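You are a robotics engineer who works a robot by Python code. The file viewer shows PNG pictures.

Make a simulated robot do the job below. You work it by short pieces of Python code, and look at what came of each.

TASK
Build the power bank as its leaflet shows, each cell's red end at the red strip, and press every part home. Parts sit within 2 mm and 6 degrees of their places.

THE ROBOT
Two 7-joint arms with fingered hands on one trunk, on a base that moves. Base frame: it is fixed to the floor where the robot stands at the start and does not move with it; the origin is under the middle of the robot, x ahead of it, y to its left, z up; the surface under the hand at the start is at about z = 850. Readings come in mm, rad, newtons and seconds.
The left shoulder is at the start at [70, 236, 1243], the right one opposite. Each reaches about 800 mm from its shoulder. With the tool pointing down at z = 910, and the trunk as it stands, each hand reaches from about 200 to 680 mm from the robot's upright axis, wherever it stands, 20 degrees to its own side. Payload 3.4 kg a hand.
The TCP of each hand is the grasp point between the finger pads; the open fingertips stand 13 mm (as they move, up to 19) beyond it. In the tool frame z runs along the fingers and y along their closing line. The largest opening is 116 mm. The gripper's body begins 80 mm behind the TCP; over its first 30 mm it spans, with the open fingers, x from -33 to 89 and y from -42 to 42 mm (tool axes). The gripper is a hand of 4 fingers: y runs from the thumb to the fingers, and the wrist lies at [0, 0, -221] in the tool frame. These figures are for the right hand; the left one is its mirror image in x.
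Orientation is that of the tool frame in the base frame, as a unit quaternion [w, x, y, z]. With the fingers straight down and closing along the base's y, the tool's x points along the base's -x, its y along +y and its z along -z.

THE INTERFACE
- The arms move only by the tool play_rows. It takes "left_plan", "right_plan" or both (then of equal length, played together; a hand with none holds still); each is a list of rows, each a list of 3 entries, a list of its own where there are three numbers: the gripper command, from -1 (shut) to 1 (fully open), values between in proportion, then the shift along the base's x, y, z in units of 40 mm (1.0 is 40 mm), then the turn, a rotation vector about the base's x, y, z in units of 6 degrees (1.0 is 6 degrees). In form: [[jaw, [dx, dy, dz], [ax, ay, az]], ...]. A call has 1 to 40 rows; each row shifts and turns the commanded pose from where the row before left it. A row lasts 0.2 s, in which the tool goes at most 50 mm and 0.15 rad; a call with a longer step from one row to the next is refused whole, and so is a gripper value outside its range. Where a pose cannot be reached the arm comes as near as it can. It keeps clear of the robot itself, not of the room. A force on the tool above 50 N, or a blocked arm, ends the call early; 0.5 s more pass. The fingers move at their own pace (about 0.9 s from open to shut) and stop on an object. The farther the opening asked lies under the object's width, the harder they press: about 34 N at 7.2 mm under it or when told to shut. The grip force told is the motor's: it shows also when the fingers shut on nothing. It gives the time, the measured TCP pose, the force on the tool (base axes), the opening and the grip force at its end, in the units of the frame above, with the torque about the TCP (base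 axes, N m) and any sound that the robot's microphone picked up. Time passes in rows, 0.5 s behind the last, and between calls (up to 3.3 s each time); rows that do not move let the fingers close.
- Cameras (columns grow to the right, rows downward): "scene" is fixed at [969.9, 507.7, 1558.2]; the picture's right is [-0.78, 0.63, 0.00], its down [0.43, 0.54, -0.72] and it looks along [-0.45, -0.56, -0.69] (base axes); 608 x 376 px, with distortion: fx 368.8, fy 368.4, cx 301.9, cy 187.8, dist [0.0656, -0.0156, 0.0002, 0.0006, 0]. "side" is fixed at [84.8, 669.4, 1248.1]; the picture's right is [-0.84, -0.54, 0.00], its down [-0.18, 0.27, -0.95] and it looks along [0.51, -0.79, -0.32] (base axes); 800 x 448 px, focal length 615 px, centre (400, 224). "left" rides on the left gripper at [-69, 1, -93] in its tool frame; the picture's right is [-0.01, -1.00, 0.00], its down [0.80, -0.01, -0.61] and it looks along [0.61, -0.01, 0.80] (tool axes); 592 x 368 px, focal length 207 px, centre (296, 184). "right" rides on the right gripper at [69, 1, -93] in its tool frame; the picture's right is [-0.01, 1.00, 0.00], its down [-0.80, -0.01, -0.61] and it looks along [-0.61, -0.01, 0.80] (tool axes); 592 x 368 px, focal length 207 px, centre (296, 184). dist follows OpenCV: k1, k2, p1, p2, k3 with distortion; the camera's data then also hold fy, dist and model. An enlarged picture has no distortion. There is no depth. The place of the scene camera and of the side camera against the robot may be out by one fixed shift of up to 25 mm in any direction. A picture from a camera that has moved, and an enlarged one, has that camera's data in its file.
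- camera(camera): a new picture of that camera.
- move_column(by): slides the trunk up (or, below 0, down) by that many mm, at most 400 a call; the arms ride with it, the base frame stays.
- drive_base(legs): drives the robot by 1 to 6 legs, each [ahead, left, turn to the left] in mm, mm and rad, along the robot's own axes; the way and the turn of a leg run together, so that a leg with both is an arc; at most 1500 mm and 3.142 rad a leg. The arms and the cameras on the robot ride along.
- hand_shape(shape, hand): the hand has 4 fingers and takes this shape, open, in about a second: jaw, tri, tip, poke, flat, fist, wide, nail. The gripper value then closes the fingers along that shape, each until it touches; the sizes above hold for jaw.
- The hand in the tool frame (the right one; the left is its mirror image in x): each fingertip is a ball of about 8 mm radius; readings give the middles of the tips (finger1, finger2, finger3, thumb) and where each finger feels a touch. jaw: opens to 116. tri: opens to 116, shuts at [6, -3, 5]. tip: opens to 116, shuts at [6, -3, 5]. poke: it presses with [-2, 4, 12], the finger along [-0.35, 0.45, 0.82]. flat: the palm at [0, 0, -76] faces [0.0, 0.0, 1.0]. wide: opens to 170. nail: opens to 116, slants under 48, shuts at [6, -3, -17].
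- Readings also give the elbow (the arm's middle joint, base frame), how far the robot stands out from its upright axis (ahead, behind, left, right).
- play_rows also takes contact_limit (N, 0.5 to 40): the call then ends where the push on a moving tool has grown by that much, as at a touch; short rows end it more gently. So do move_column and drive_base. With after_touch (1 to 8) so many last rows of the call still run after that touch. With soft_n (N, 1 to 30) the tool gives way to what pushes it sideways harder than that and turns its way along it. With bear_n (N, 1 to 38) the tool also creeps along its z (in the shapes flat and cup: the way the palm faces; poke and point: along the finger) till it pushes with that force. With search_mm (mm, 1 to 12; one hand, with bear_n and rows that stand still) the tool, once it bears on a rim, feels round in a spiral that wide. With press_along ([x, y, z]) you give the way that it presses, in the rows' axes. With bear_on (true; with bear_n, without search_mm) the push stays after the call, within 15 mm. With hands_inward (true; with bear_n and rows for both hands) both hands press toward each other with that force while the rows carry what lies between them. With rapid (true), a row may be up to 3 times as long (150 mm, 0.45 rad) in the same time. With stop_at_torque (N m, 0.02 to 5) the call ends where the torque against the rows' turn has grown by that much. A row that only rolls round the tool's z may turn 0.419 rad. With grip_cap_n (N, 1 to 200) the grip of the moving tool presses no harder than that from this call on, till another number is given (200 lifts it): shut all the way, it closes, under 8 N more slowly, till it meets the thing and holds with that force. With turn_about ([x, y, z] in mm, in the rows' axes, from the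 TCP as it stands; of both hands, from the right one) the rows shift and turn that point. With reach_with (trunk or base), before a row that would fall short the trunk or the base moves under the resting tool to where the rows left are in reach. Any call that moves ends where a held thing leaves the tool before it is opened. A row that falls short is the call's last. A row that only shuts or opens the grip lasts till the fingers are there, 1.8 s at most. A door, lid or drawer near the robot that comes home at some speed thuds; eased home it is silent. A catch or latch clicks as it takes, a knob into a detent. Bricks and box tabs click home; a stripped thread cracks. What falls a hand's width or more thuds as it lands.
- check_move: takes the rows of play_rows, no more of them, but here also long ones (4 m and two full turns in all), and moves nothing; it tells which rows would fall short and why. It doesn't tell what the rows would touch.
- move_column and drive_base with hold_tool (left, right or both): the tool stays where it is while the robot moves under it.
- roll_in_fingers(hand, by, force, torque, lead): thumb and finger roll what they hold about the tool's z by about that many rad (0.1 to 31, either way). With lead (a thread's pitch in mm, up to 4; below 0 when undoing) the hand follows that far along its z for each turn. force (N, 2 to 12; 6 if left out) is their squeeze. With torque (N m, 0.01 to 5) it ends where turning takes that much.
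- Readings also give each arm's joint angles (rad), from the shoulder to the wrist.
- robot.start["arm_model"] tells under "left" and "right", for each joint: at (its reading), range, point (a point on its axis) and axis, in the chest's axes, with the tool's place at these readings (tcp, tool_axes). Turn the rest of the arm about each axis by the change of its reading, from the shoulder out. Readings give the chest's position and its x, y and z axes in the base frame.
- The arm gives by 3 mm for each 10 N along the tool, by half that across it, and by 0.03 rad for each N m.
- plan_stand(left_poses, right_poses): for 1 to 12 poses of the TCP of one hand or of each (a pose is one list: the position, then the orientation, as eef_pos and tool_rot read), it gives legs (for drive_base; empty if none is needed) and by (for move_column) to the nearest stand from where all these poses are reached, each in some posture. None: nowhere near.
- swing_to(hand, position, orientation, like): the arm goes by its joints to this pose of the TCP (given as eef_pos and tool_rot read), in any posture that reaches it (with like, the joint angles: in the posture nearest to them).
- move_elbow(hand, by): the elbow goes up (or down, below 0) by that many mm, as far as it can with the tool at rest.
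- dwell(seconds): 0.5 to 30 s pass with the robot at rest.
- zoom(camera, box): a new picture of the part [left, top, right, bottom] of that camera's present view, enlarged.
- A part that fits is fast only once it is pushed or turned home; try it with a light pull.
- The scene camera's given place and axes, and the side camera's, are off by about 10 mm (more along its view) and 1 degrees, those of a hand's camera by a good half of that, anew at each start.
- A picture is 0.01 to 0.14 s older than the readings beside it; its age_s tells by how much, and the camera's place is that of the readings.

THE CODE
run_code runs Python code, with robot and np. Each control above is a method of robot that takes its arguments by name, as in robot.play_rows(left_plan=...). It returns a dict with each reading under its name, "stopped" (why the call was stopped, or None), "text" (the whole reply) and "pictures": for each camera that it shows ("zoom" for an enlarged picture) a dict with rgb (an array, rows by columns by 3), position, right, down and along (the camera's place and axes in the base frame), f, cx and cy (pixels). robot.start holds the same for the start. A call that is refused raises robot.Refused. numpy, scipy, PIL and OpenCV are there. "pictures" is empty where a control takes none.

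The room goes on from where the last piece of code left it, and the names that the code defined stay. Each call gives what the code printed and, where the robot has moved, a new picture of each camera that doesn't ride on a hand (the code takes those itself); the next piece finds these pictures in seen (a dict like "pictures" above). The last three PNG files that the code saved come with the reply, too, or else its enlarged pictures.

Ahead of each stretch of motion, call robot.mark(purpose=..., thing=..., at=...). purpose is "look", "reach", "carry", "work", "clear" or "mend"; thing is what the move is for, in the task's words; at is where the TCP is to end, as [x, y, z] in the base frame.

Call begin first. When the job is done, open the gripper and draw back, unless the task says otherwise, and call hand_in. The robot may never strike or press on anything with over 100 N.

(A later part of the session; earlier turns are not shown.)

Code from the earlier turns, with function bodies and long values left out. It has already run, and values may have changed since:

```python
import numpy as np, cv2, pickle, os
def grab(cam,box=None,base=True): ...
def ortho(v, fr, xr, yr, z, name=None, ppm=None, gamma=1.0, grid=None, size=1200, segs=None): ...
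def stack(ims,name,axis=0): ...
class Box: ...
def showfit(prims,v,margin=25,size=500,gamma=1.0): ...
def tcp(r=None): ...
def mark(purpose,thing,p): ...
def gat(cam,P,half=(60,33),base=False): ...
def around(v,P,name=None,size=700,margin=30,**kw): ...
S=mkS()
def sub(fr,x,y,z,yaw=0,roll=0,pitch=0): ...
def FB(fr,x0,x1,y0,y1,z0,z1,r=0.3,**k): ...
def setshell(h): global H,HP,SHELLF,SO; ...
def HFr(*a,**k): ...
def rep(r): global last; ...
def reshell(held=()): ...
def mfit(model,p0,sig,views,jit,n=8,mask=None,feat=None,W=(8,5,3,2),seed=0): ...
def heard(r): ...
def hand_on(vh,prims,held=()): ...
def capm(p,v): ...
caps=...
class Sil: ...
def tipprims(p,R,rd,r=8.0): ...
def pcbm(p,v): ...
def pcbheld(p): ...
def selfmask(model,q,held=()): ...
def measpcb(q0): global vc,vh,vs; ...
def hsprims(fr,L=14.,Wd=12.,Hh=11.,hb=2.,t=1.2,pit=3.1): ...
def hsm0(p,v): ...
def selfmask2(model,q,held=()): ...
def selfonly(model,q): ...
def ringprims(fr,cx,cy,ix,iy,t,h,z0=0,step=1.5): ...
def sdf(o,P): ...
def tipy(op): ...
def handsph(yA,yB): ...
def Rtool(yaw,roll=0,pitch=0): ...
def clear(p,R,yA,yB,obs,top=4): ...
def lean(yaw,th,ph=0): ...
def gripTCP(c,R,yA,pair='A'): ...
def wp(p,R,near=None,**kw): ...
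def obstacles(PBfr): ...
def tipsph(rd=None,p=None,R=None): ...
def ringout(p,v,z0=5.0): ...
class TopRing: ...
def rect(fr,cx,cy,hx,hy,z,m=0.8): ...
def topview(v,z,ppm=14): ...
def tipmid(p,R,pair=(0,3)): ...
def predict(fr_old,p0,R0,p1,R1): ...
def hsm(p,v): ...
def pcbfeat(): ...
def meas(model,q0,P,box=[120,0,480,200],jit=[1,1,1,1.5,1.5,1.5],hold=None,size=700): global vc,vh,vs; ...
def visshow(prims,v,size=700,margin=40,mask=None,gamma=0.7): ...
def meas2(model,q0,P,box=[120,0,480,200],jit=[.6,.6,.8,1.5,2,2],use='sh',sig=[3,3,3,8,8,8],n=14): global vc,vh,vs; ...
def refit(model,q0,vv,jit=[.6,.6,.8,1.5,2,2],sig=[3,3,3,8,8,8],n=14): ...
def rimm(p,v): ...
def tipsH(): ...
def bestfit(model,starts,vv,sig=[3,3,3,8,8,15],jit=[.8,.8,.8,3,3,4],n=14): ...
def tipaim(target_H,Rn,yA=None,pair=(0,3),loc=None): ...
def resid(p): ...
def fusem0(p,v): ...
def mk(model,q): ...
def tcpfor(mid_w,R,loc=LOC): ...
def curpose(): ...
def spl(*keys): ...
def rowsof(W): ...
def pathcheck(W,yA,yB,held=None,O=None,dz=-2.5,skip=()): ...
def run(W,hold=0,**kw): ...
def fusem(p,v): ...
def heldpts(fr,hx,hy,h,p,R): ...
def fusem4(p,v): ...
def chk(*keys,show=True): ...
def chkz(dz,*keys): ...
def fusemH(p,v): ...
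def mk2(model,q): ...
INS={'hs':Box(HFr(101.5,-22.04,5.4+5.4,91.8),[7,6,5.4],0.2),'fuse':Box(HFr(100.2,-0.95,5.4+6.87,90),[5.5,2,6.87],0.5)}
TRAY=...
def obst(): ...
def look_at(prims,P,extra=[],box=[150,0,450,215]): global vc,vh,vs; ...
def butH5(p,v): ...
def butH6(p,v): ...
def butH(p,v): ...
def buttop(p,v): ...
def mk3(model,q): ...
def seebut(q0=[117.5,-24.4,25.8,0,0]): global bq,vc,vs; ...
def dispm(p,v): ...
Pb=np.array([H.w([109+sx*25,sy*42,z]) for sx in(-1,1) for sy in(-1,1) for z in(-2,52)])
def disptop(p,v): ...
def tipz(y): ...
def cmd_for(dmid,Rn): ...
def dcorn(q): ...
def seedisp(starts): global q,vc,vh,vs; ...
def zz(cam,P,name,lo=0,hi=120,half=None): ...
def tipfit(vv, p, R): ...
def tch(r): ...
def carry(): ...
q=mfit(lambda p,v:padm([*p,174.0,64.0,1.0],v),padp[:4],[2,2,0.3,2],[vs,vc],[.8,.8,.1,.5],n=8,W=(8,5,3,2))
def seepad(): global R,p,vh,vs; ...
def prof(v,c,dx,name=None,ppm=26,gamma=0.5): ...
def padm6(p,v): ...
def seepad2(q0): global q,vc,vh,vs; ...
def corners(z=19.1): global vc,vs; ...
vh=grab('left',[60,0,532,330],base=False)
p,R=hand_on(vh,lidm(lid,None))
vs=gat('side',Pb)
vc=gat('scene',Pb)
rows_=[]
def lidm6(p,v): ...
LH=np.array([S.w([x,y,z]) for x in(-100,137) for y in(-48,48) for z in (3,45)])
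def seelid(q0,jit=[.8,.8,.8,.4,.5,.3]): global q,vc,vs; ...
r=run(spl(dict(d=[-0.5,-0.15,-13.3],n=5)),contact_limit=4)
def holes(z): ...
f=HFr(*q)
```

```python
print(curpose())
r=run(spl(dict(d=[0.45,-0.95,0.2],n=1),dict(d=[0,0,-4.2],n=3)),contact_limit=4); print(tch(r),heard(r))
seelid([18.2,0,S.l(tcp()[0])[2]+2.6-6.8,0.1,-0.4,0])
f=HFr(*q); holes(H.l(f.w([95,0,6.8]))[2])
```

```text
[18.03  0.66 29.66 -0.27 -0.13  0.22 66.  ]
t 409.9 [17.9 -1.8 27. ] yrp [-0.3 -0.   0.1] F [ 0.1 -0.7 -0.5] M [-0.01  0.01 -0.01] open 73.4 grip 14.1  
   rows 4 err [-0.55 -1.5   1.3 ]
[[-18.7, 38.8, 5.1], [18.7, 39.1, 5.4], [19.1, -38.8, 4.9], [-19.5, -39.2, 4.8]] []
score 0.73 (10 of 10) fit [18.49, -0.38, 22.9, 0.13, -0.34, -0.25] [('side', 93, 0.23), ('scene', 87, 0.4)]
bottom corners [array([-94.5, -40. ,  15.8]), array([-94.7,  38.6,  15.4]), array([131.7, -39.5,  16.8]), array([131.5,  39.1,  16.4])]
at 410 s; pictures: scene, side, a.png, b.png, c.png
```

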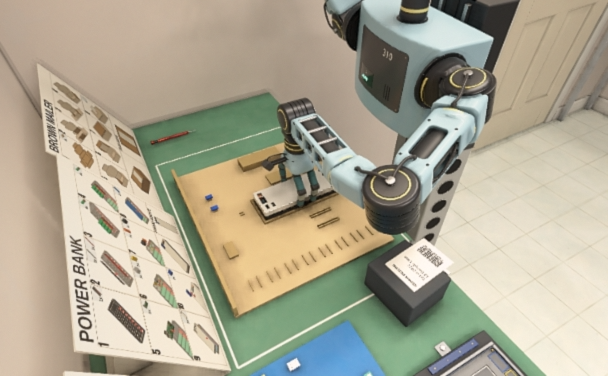

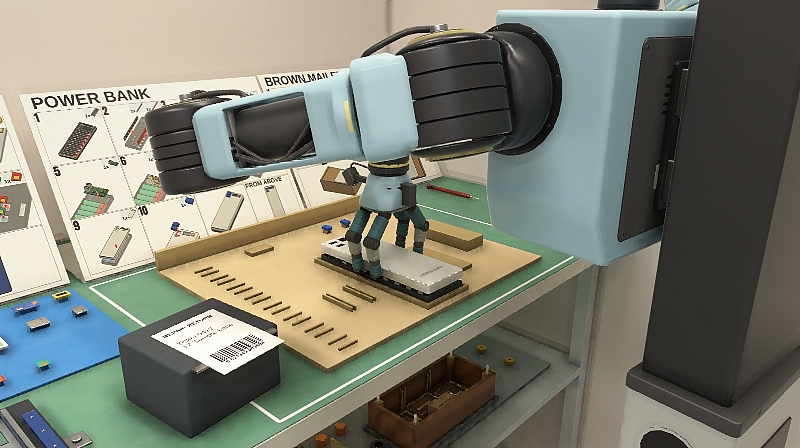

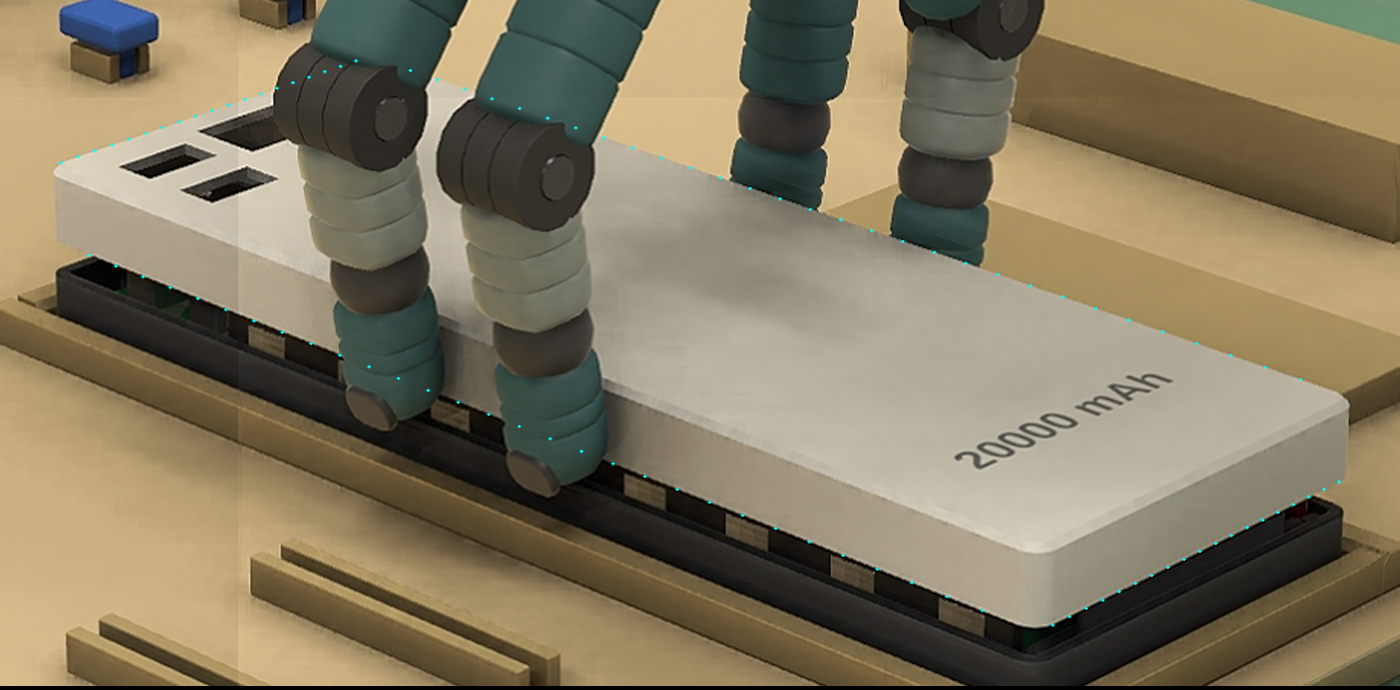

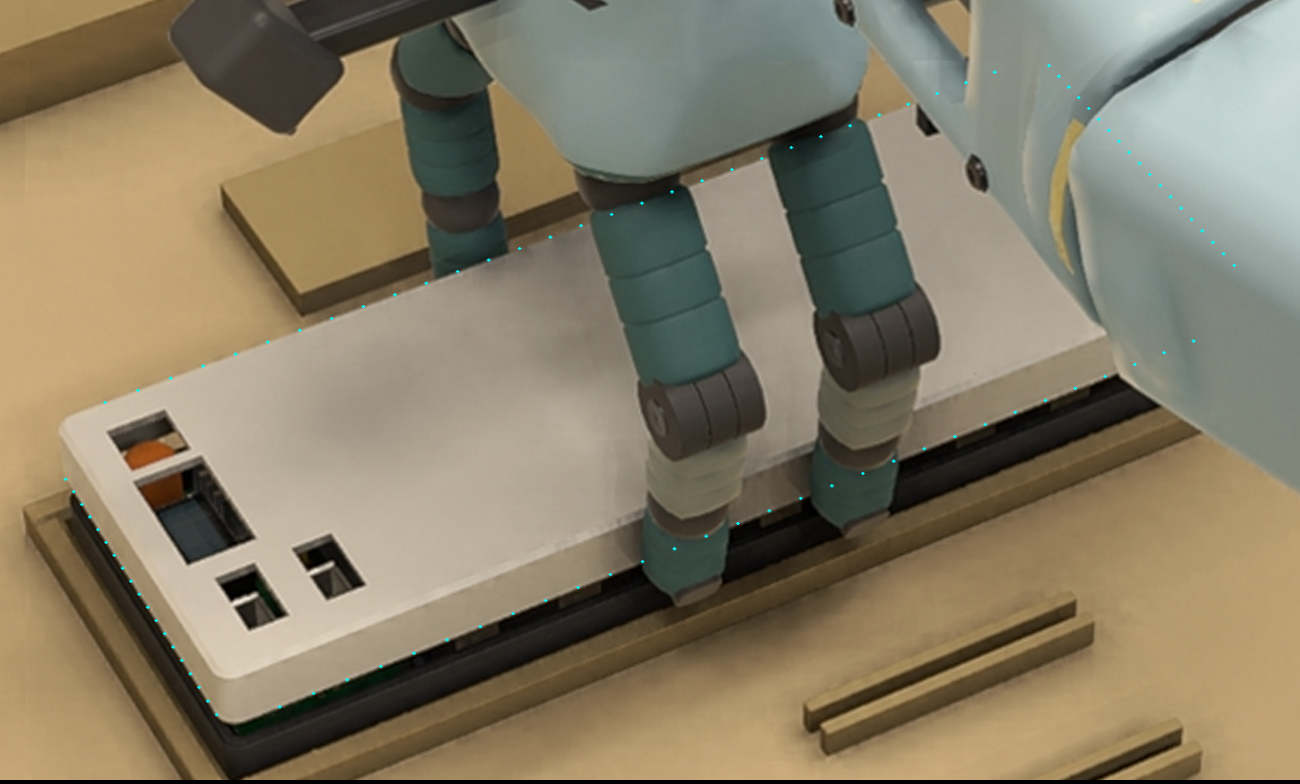

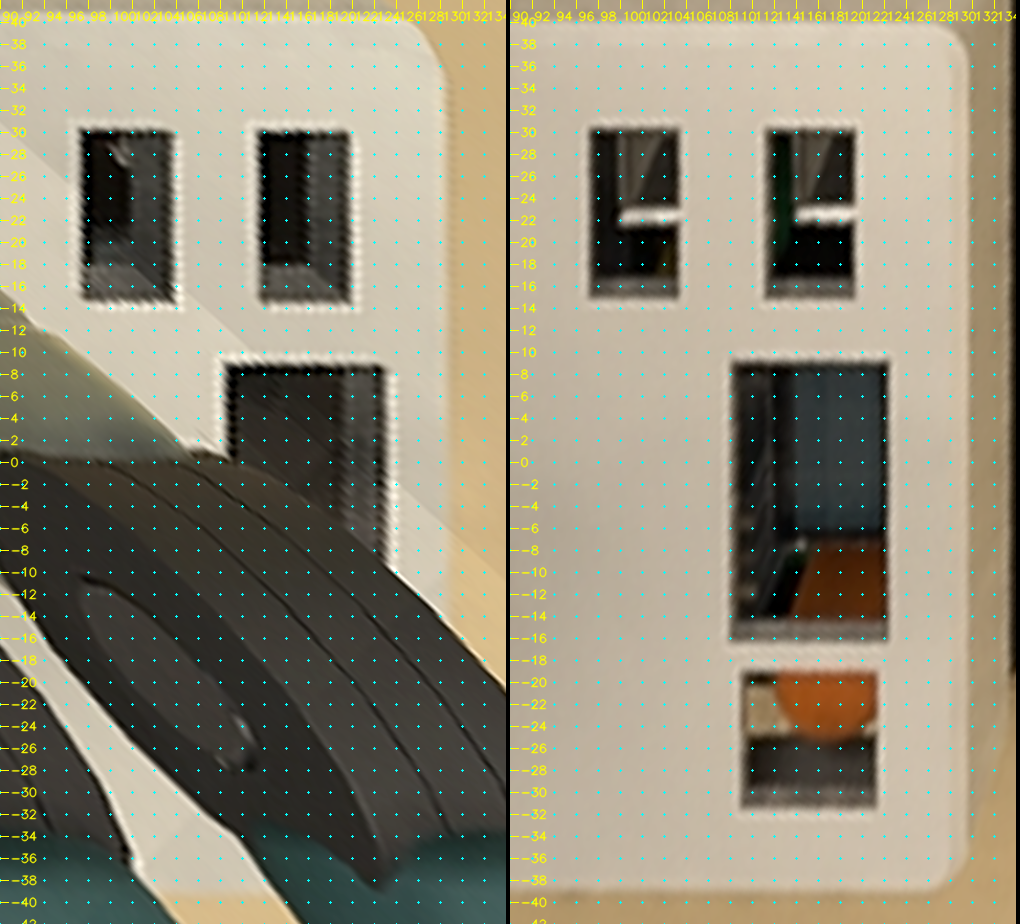

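```python
mark('work','white lid',[18.2,-0.5,21.5])
r=run(spl(dict(d=[-0.1,0.25,-2],n=1),dict(d=[0,0,-9],n=6)),contact_limit=10); print(tch(r),heard(r))
seelid([18.2,0,17.8,0.1,-0.3,0])
f=HFr(*q); holes(H.l(f.w([95,0,6.8]))[2])
```

```text
t 411.7 [17.  -0.5 20.8] yrp [-0.2  0.1  0.2] F [-0.9 -0.2  2.3] M [ 0.05 -0.01  0.  ] open 73.4 grip 13.7 STOP stopped in row 6 (left hand): the force on the tool changed by as much as was asked; the c 
[[-18.9, 38.8, 4.6], [19.4, 39.0, 4.8], [18.7, -38.7, 5.9], [-18.6, -38.8, 4.4]] []
score 0.75 (10 of 10) fit [17.85, -0.08, 17.79, 0.09, -0.11, -0.05] [('side', 92, 0.23), ('scene', 89, 0.41)]
bottom corners [array([-95.2, -39.6,  11. ]), array([-95.3,  39. ,  10.8]), array([131. , -39.2,  11.2]), array([130.9,  39.4,  11. ])]
at 412 s; pictures: scene, side, a.png, b.png, c.png
```

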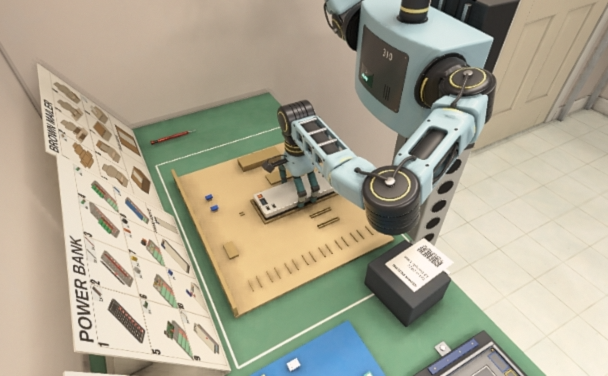

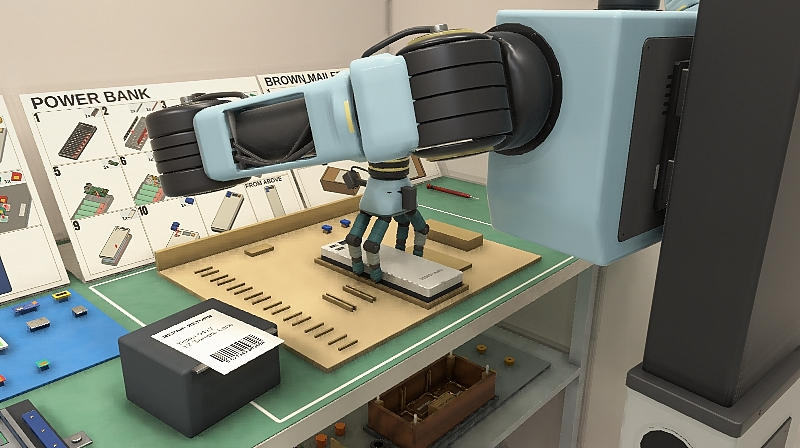

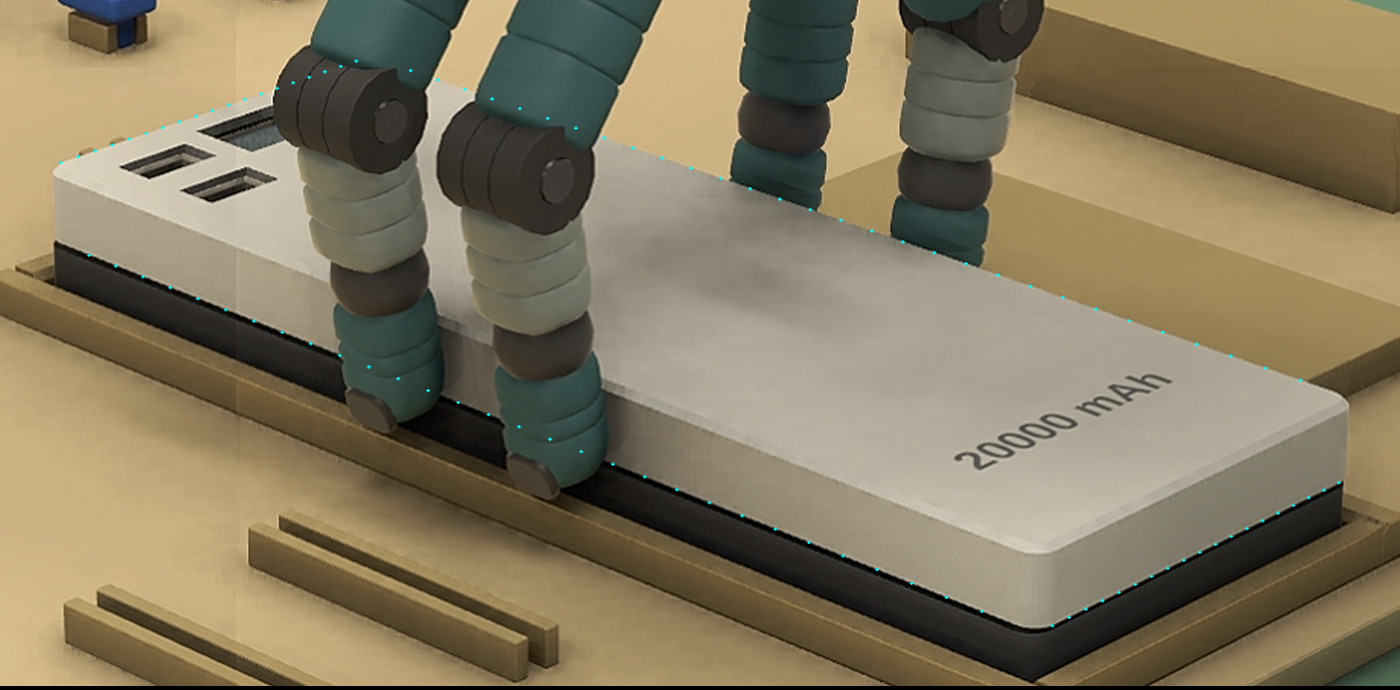

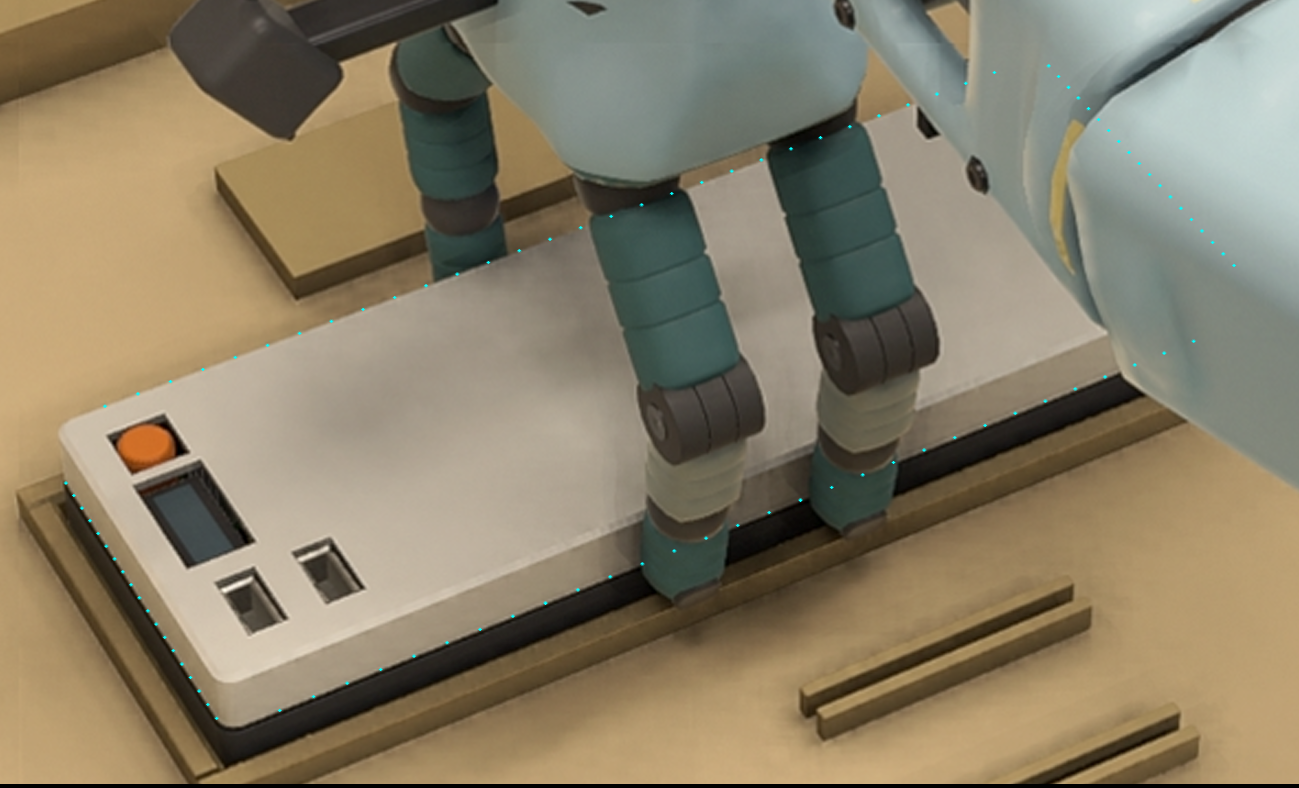

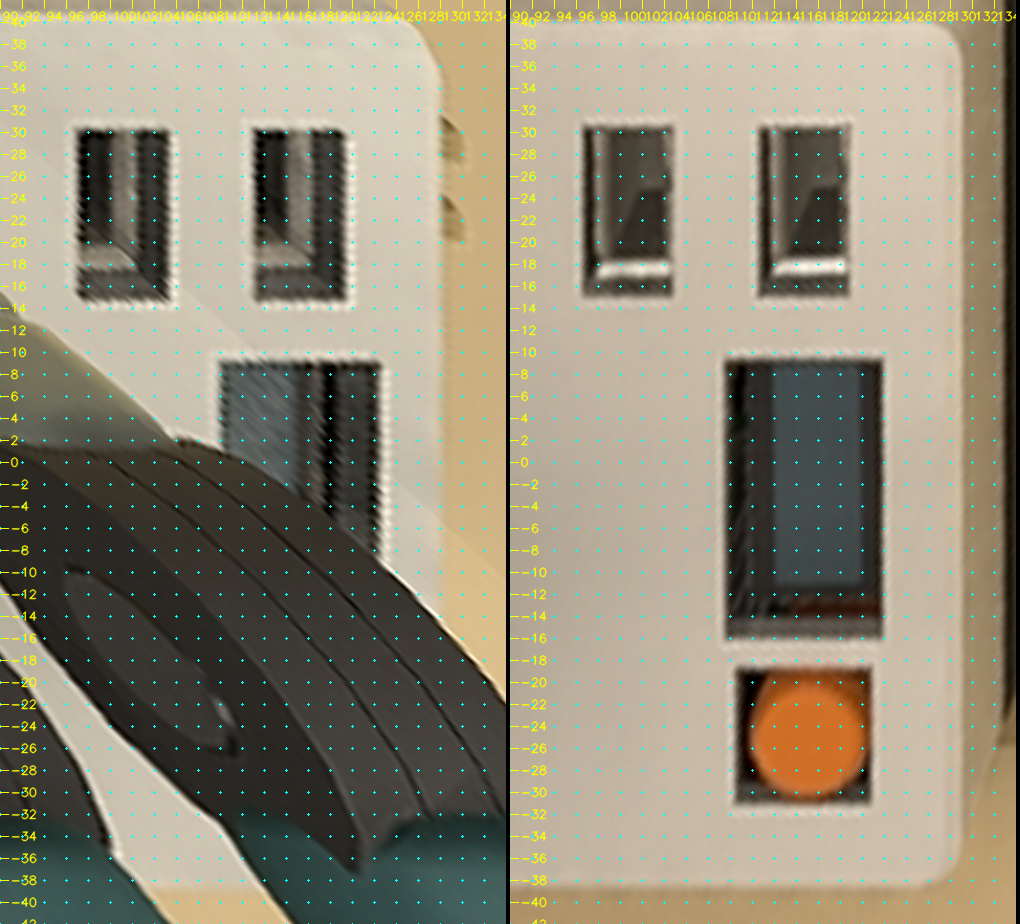

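```python
r=run(spl(dict(d=[0.3,0,-1.5],n=1),dict(d=[0,0,-8.5],n=5)),contact_limit=24,grip_cap_n=28); print(tch(r),heard(r))
seelid([18.2,0,17.4,0.1,-0.1,0])
```

```text
t 413.1 [18.9 -1.9 19.8] yrp [-0.   0.2 -0.1] F [ 1.3  1.5 22.4] M [0.17 0.04 0.05] open 72.8 grip 27.8  ['heard: snap']
   rows 6 err [ 1.56 -1.42  9.  ]
[[-18.6, 40.2, 4.5], [18.6, 39.0, 5.1], [19.4, -38.8, 5.1], [-18.5, -38.9, 4.2]] ['heard: snap']
score 0.75 (10 of 10) fit [18.16, 0.02, 16.64, 0.07, 0.06, -0.01] [('side', 87, 0.23), ('scene', 89, 0.31)]
bottom corners [array([-94.9, -39.4,   9.8]), array([-95. ,  39.2,   9.9]), array([131.3, -39.1,   9.8]), array([131.2,  39.5,   9.9])]
at 413 s; pictures: scene, side, a.png, b.png
```

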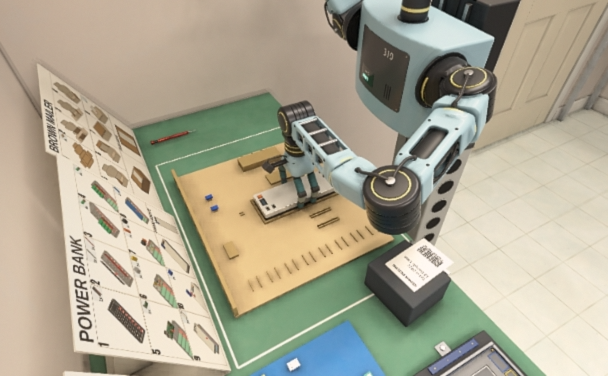

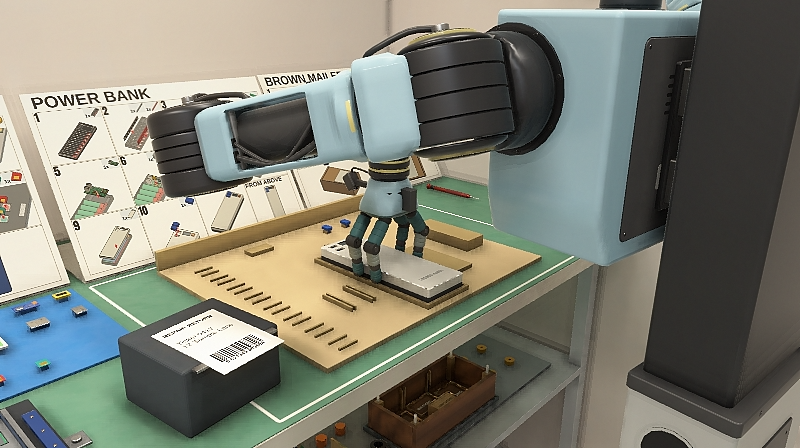

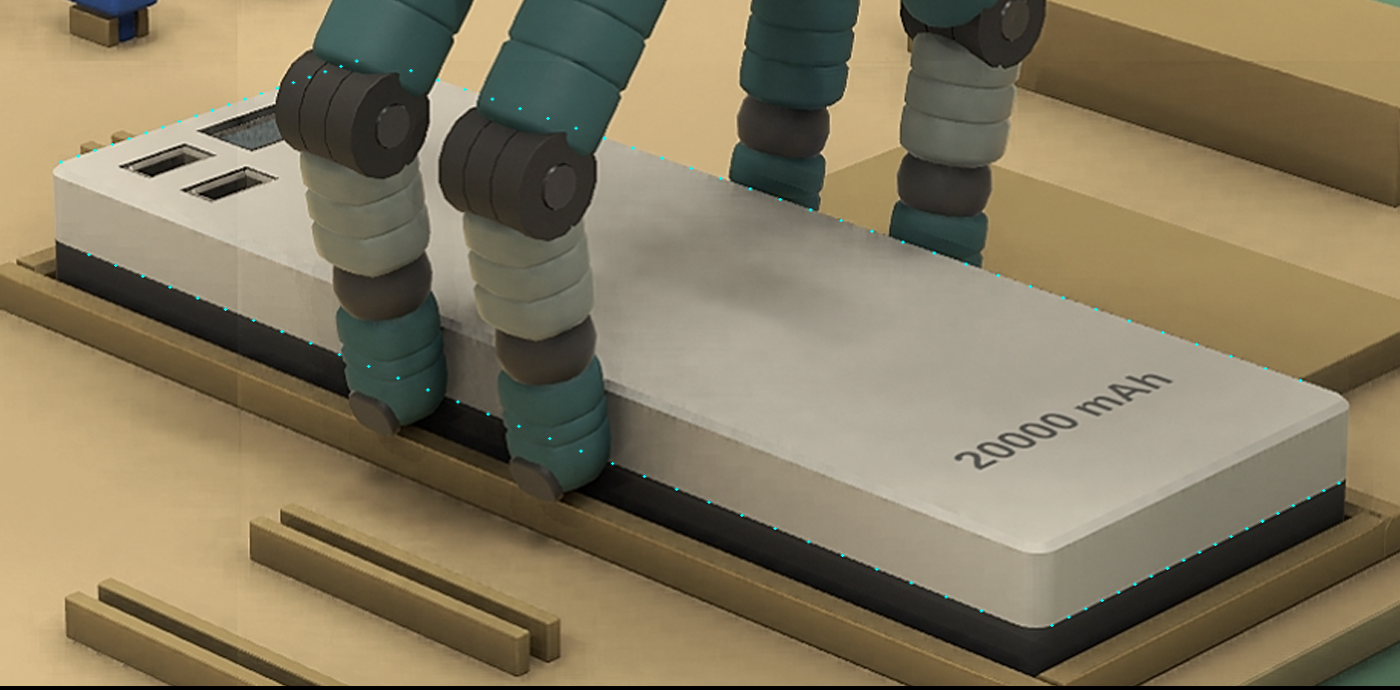

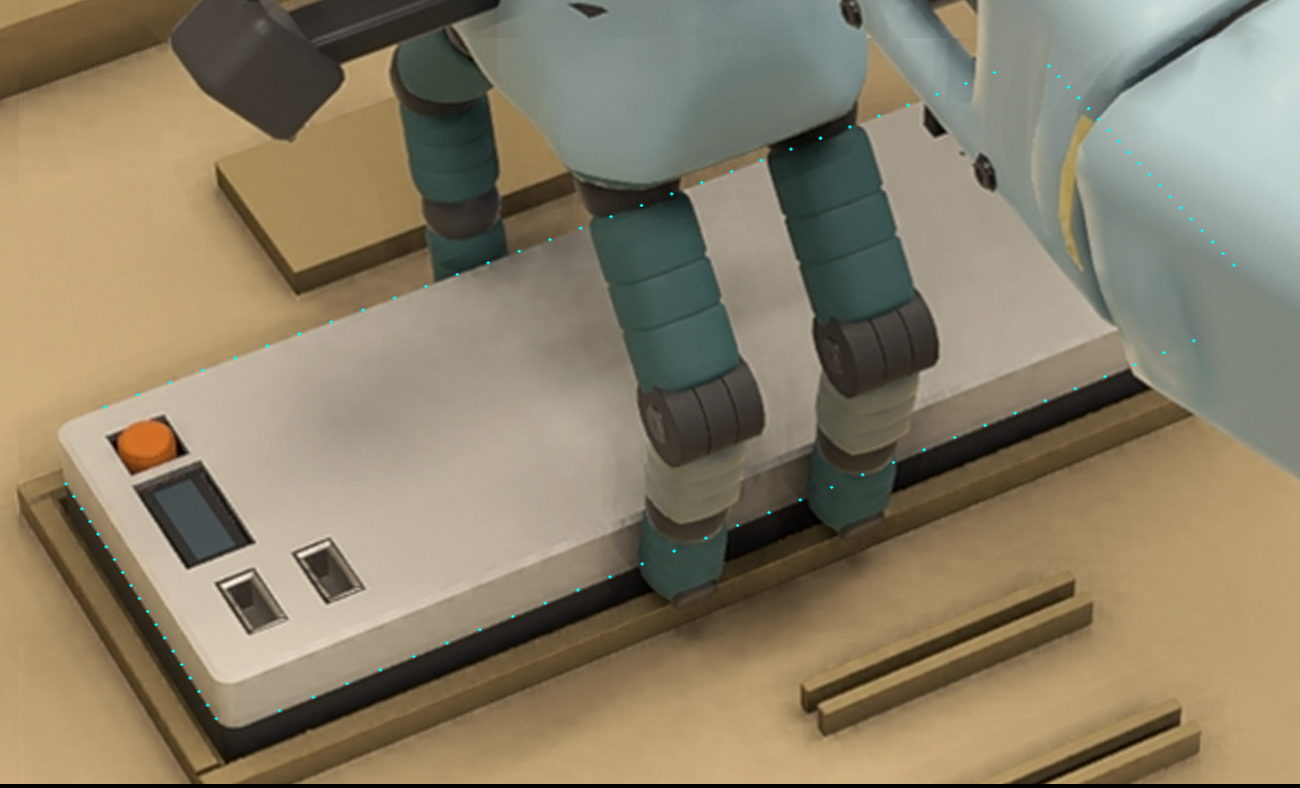

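```python
INS['lid']=lidm6([18.2,0,16.62,0,0,0],None)[0]
tipz_jaw=tipz
def tipz(y): return float(np.interp(y,[0,25,29.8,36.2,45,70],[-17,-17,-11.7,-7,5,5]))
CP=np.array([S.w([x,y,z]) for x in(212,345) for y in(-125,-40) for z in (-10,35)])
vs=gat('side',CP); vc=gat('scene',CP)
a=ortho(vs,S,(205,345),(-125,-40),30,ppm=8,gamma=0.8,grid=10); b=ortho(vc,S,(205,345),(-125,-40),30,ppm=8,gamma=0.8,grid=10)
stack([a,b],'a.png')
stack([around(vs,np.array([S.w([228.3+x,-60+y,z]) for x in(-10,10) for y in(-7,7) for z in(-3,11)]),size=600,margin=8,gamma=.8),around(vc,np.array([S.w([228.3+x,-60+y,z]) for x in(-10,10) for y in(-7,7) for z in(-3,11)]),size=600,margin=8,gamma=.8)],'b.png',axis=1)
TRAY['wall']=FB(S,279,286,-230,250,-10,30); TRAY['lidblock']=FB(S,5,175,-205,-158,-2.45,16.7)
for i,c in enumerate(caps): TRAY['cap%d'%i]=capm(c,None)[0]
```

```text
at 413 s; pictures: a.png, b.png
```

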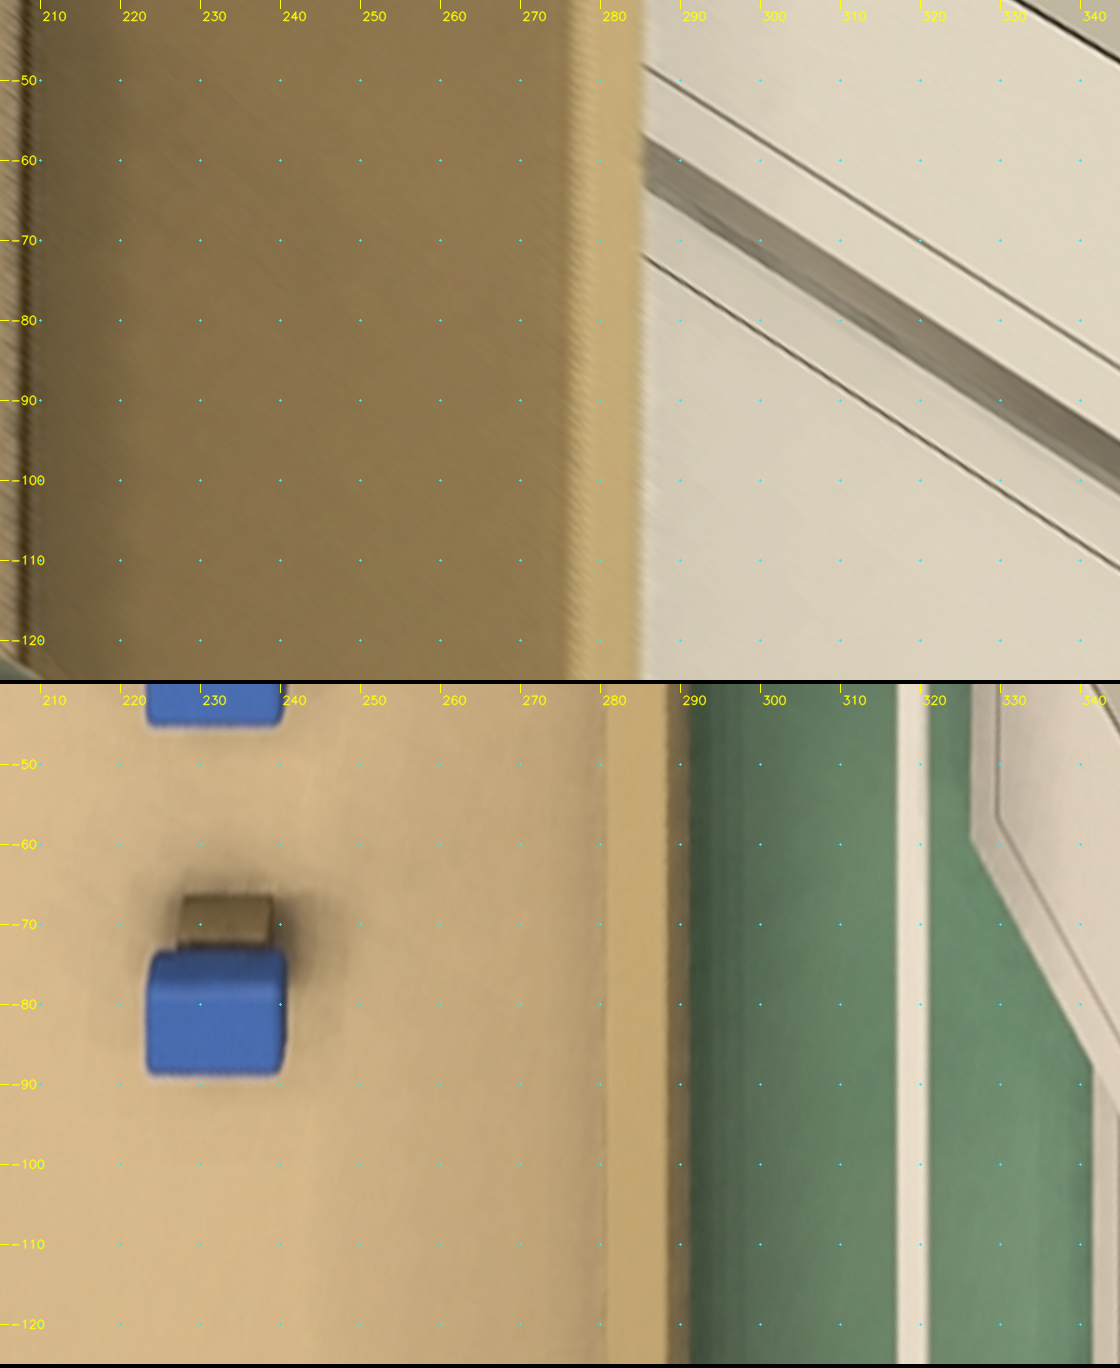

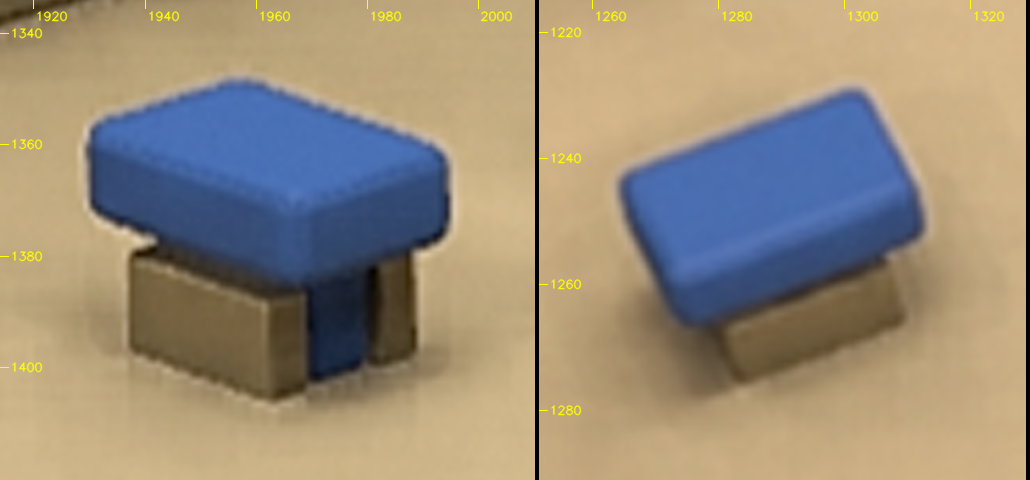

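```python
TRAY['wall']=FB(S,280.5,288.5,-230,250,-10,28.4)
LOCN=np.array([-18.9,0,-17.0])
def tcpcap(mid,yaw): return S.l(S.w(mid)-Rtool(yaw)@LOCN)
c0=caps[0]; hov=tcpcap([c0[0],c0[1],c0[2]+14.5],-90); fin=tcpcap([c0[0],c0[1],c0[2]+6.8],-90); print(hov,fin,curpose())
W=spl(dict(d=[0,0,8.3],n=1),dict(open=92,n=1),dict(d=[0,0,14],n=2),dict(d=[18,-3,18],yaw=-9,open=80,roll=0,pitch=0,n=2),dict(p=[130,-24,48],yaw=-48,open=30,n=5),dict(p=[hov[0]-8,hov[1]+1,26],yaw=-86,open=16,n=5),dict(p=hov,yaw=-90,n=3))
O=obst()
for w in W:
    y=float(np.interp(w['open'],[0,35,49.5,57,74,116],[7.6,25,29.8,36,45,66])); print(np.round([*w['p'],w['yaw'],w['open']]),clear(S.w(w['p'])+[0,0,-1],Rtool(w['yaw']),y,y,O,1))
print(max(np.linalg.norm(r[2])*6 for r in rowsof(W)[0]),robot.check_move(left_plan=rowsof(W)[0])['text'][:300])
print(clear(S.w(fin),Rtool(-90),15.5,15.5,O,4))
```

```text
[228.33 -41.05   7.57] [228.33 -41.05  -0.13] [17.31 -0.52 10.76 -0.16  0.1   0.24 66.  ]
[17. -1. 19. -0. 66.] [(-6.6, 'lid', 'A+tip')]
[17. -1. 19. -0. 92.] [(3.4, 'rail+', 'A+tip')]
[17. -1. 24. -0. 92.] [(6.5, 'lid', 'A+link')]
[17. -1. 33. -0. 92.] [(7.0, 'lid', 'A+tip')]
[23. -2. 44. -3. 88.] [(10.0, 'lid', 'A+tip')]
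[35. -4. 51. -9. 80.] [(12.3, 'lid', 'A+nail')]
[ 50.  -6.  51. -15.  71.] [(14.4, 'lid', 'A+nail')]
[ 68. -10.  50. -23.  59.] [(22.3, 'lid', 'A+nail')]
[ 89. -15.  50. -31.  47.] [(28.5, 'lid', 'A+nail')]
[110. -20.  49. -40.  37.] [(31.5, 'lid', 'B+nail')]
[130. -24.  48. -48.  30.] [(30.2, 'but', 'B-nail')]
[151. -28.  46. -57.  26.] [(27.0, 'but', 'B-nail')]
[173. -32.  42. -66.  22.] [(28.7, 'lid', 'B-nail')]
[194. -36.  37. -75.  19.] [(33.6, 'cap0', 'A+nail')]
[211. -39.  31. -82.  17.] [(28.0, 'cap0', 'A+nail')]
[220. -40.  26. -86.  16.] [(22.5, 'cap0', 'A+nail')]
[224. -41.  19. -88.  16.] [(15.8, 'cap0', 'A+nail')]
[227. -41.  11. -89.  16.] [(9.5, 'cap0', 'A+nail')]
[228. -41.   8. -90.  16.] [(7.1, 'cap0', 'A-tip')]
9.354020663238071 every row is in reach
left fingertips at the last pose, as now bent (base frame): [[812.0, -137.0, 862.0], [818.0, -99.0, 862.0], [731.0, -85.0, 862.0], [725.0, -122.0, 863.0]]
[(1.5, 'cap0', 'A-tip'), (1.7, 'wall', 'B+link'), (9.9, 'tray', 'A+nail'), (32.6, 'cap1', 'A+tip')]
at 413 s; pictures: scene, side
```

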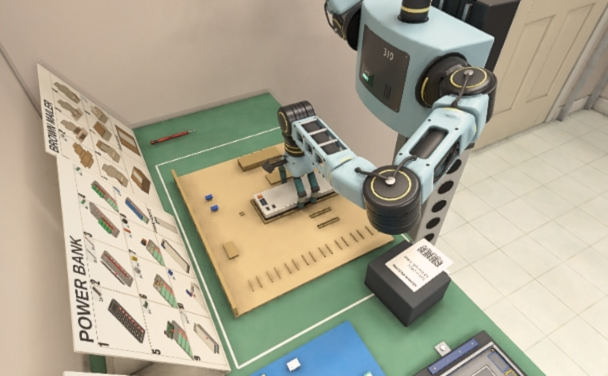

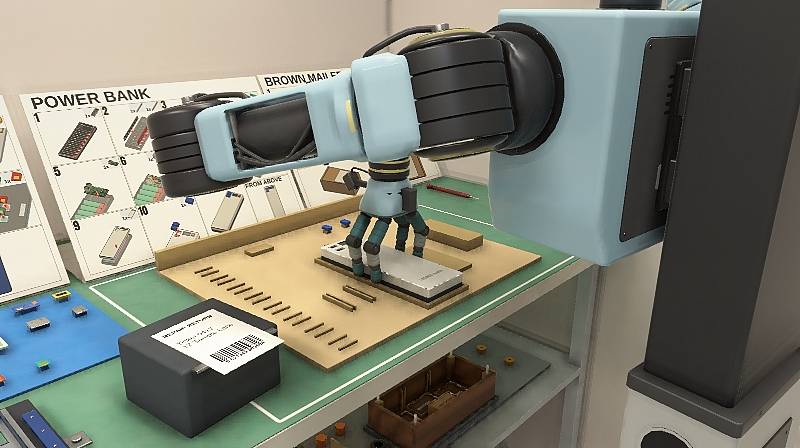

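```python
mark('clear','white lid',[18,-1,45])
W=spl(dict(d=[0,0,7.5],n=1),dict(d=[0,0,1.0],n=1),dict(open=92,n=1),dict(d=[0,0,14],n=2),dict(d=[18,-3,18],yaw=-9,open=80,roll=0,pitch=0,n=2),dict(p=[130,-24,48],yaw=-48,open=30,n=5),dict(p=[hov[0]-8,hov[1]+1,26],yaw=-85,open=16,n=6),dict(p=hov,yaw=-90,n=3))
print(max(np.linalg.norm(r[2])*6 for r in rowsof(W)[0]))
mark('reach','blue cap',fin)
r=run(W); print(np.round(r['left_fingertips'],1).tolist(),tch(r),heard(r))
def seecap(c):
    global vs,vc,vh,p,R
    P=np.array([S.w([c[0]+x,c[1]+y,z]) for x in(-30,65) for y in(-12,45) for z in(-3,50)])
    vs=gat('side',P); vc=gat('scene',P); vh=grab('left',[170,40,422,260],base=False); vh.read=last
    pr=capm(c,None); p,R=hand_on(vh,pr); print('tips',[np.round(S.l(p+R@np.array(t))-c[:3],1) for t in last['left_fingertips']],'mid',S.l(p+R@LOCN)-c[:3],'reading',S.l(tcp()[0]+tcp()[1]@LOCN)-c[:3])
    tp=tipsph(None,p,R); pr=[tp[0],tp[3]]+pr
    stack([showfit(pr,vs,size=700,margin=60,gamma=.8),showfit(pr,vc,size=700,margin=50,gamma=.8)],'a.png',axis=1); stack([showfit(pr,vh,size=1000,margin=60,gamma=.8)],'b.png')
    stack([around(vs,P,size=700,margin=0,gamma=.8),around(vc,P,size=700,margin=0,gamma=.8)],'c.png',axis=1)
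seecap(c0)
```

```text
8.581981391598875
t 418.2 [229.  -40.9   8.5] yrp [-89.9   0.1   0.2] F [ 0.4 -0.3  0.4] M [ 0.01 -0.02  0.01] open 16.0 grip 0.1  
   rows 21 err [0.66 0.17 0.89]
[[-18.6, 15.7, -17.3], [18.7, 15.5, -17.1], [19.2, -16.3, -17.7], [-19.0, -16.1, -17.3]] [] []
   locate n 38 med 0.21 in1.5 1.00 extra [-0.01 -0.06  0.  ] [-0.58  0.96  0.08] sd [0.11 0.11 0.21]
   true [229.87 -39.81   6.98] yaw -89.87 roll -0.02 pitch 0.17
   scores [0.94, 0.94, 0.93, 0.62, 0.61] true-cmd [ 1.54  1.24 -0.6 ]
tips [array([17.3,  1.6, 14.2]), array([17. , 38.9, 14. ]), array([-14.8,  39.3,  14.6]), array([-14.5,   1.1,  14.3])] mid [ 1.63  1.25 13.91] reading [ 0.77  0.15 15.37]
at 418 s; pictures: scene, side, a.png, b.png, c.png
```

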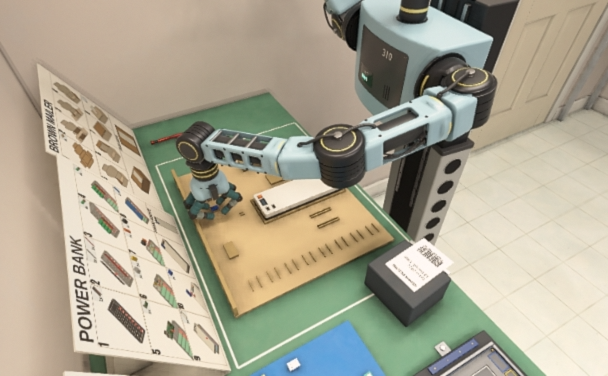

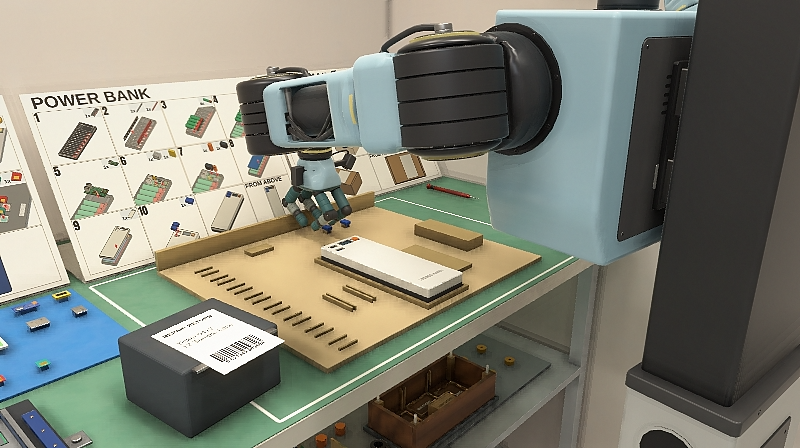

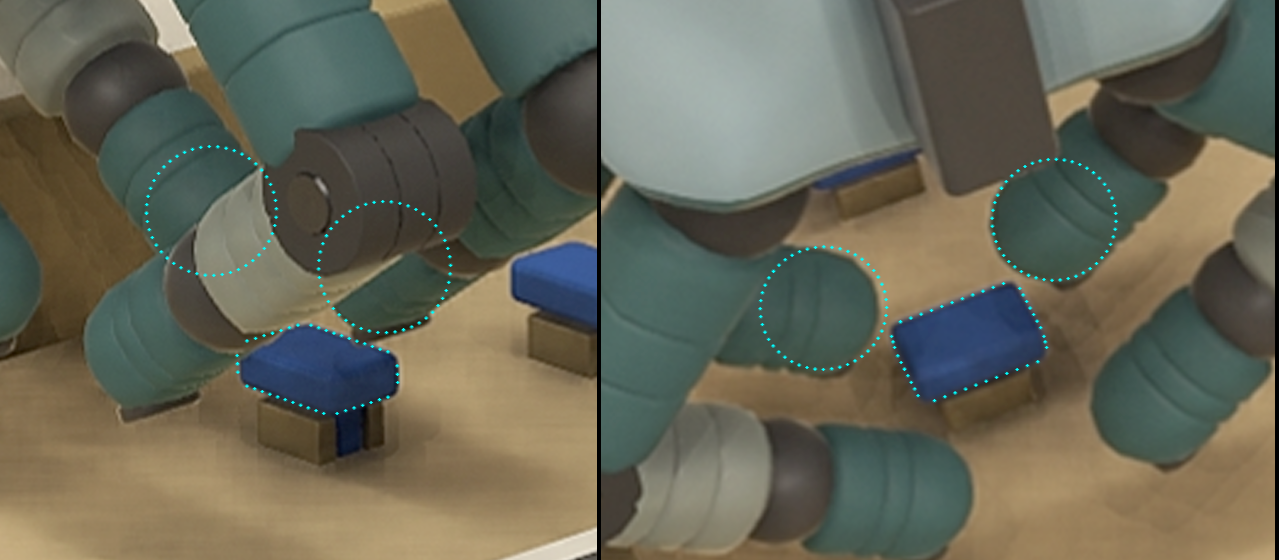

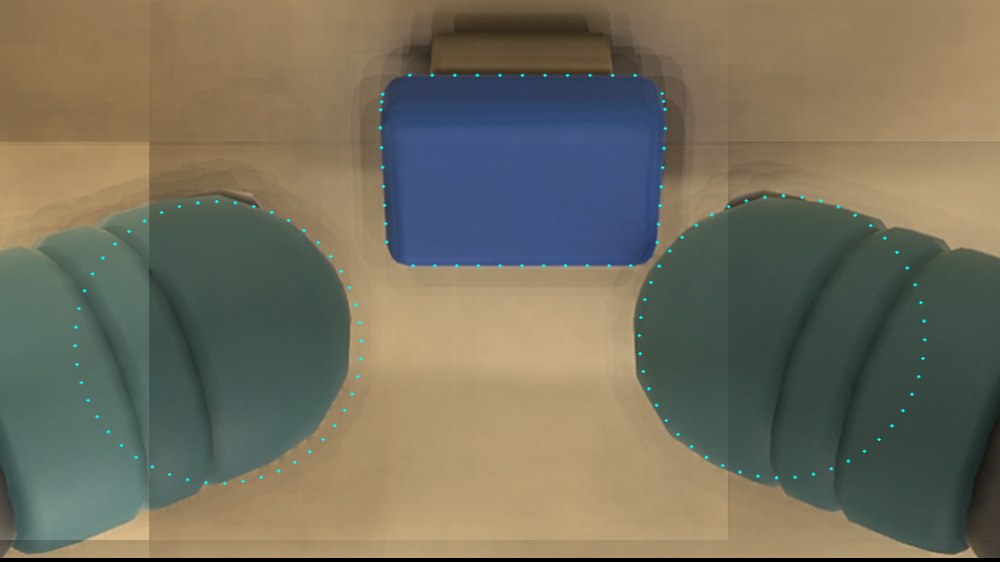

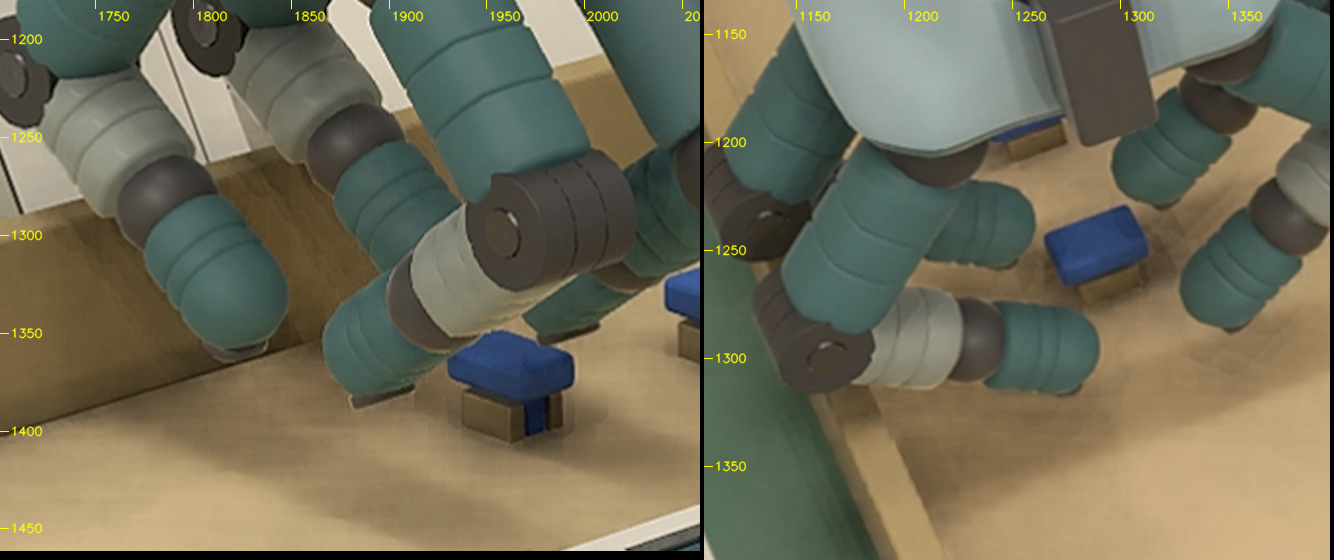

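```python
r=run(spl(dict(d=[-1.5,-1.25,-3],n=2),dict(d=[0,0,-4.3],n=2)),contact_limit=3); print(np.round(r['left_fingertips'],1).tolist(),tch(r),heard(r))
seecap(c0)
```

```text
t 419.4 [227.9 -42.3  -0.1] yrp [-89.8   0.1   0.2] F [-1.1  0.4  0.6] M [-0.01  0.07 -0.01] open 16.0 grip 0.0  
   rows 4 err [ 1.07  0.02 -0.41]
[[-18.6, 15.7, -17.3], [18.7, 15.5, -17.1], [19.2, -16.3, -17.7], [-19.0, -16.1, -17.3]] [] []
   locate n 26 med 0.32 in1.5 1.00 extra [ 0.03 -0.03  0.  ] [-0.48  0.34  0.77] sd [0.11 0.1  0.34]
   true [228.21 -41.51   0.1 ] yaw -89.95 roll 0.10 pitch 0.06
   scores [0.89, 0.89, 0.88, 0.76, 0.73] true-cmd [ 1.37  0.79 -0.18]
tips [array([15.6, -0.2,  7.3]), array([15.4, 37.1,  7.1]), array([-16.4,  37.6,   7.8]), array([-16.2,  -0.6,   7.3])] mid [-0.09 -0.49  6.99] reading [-0.31 -1.27  6.74]
at 419 s; pictures: scene, side, a.png, b.png, c.png
```

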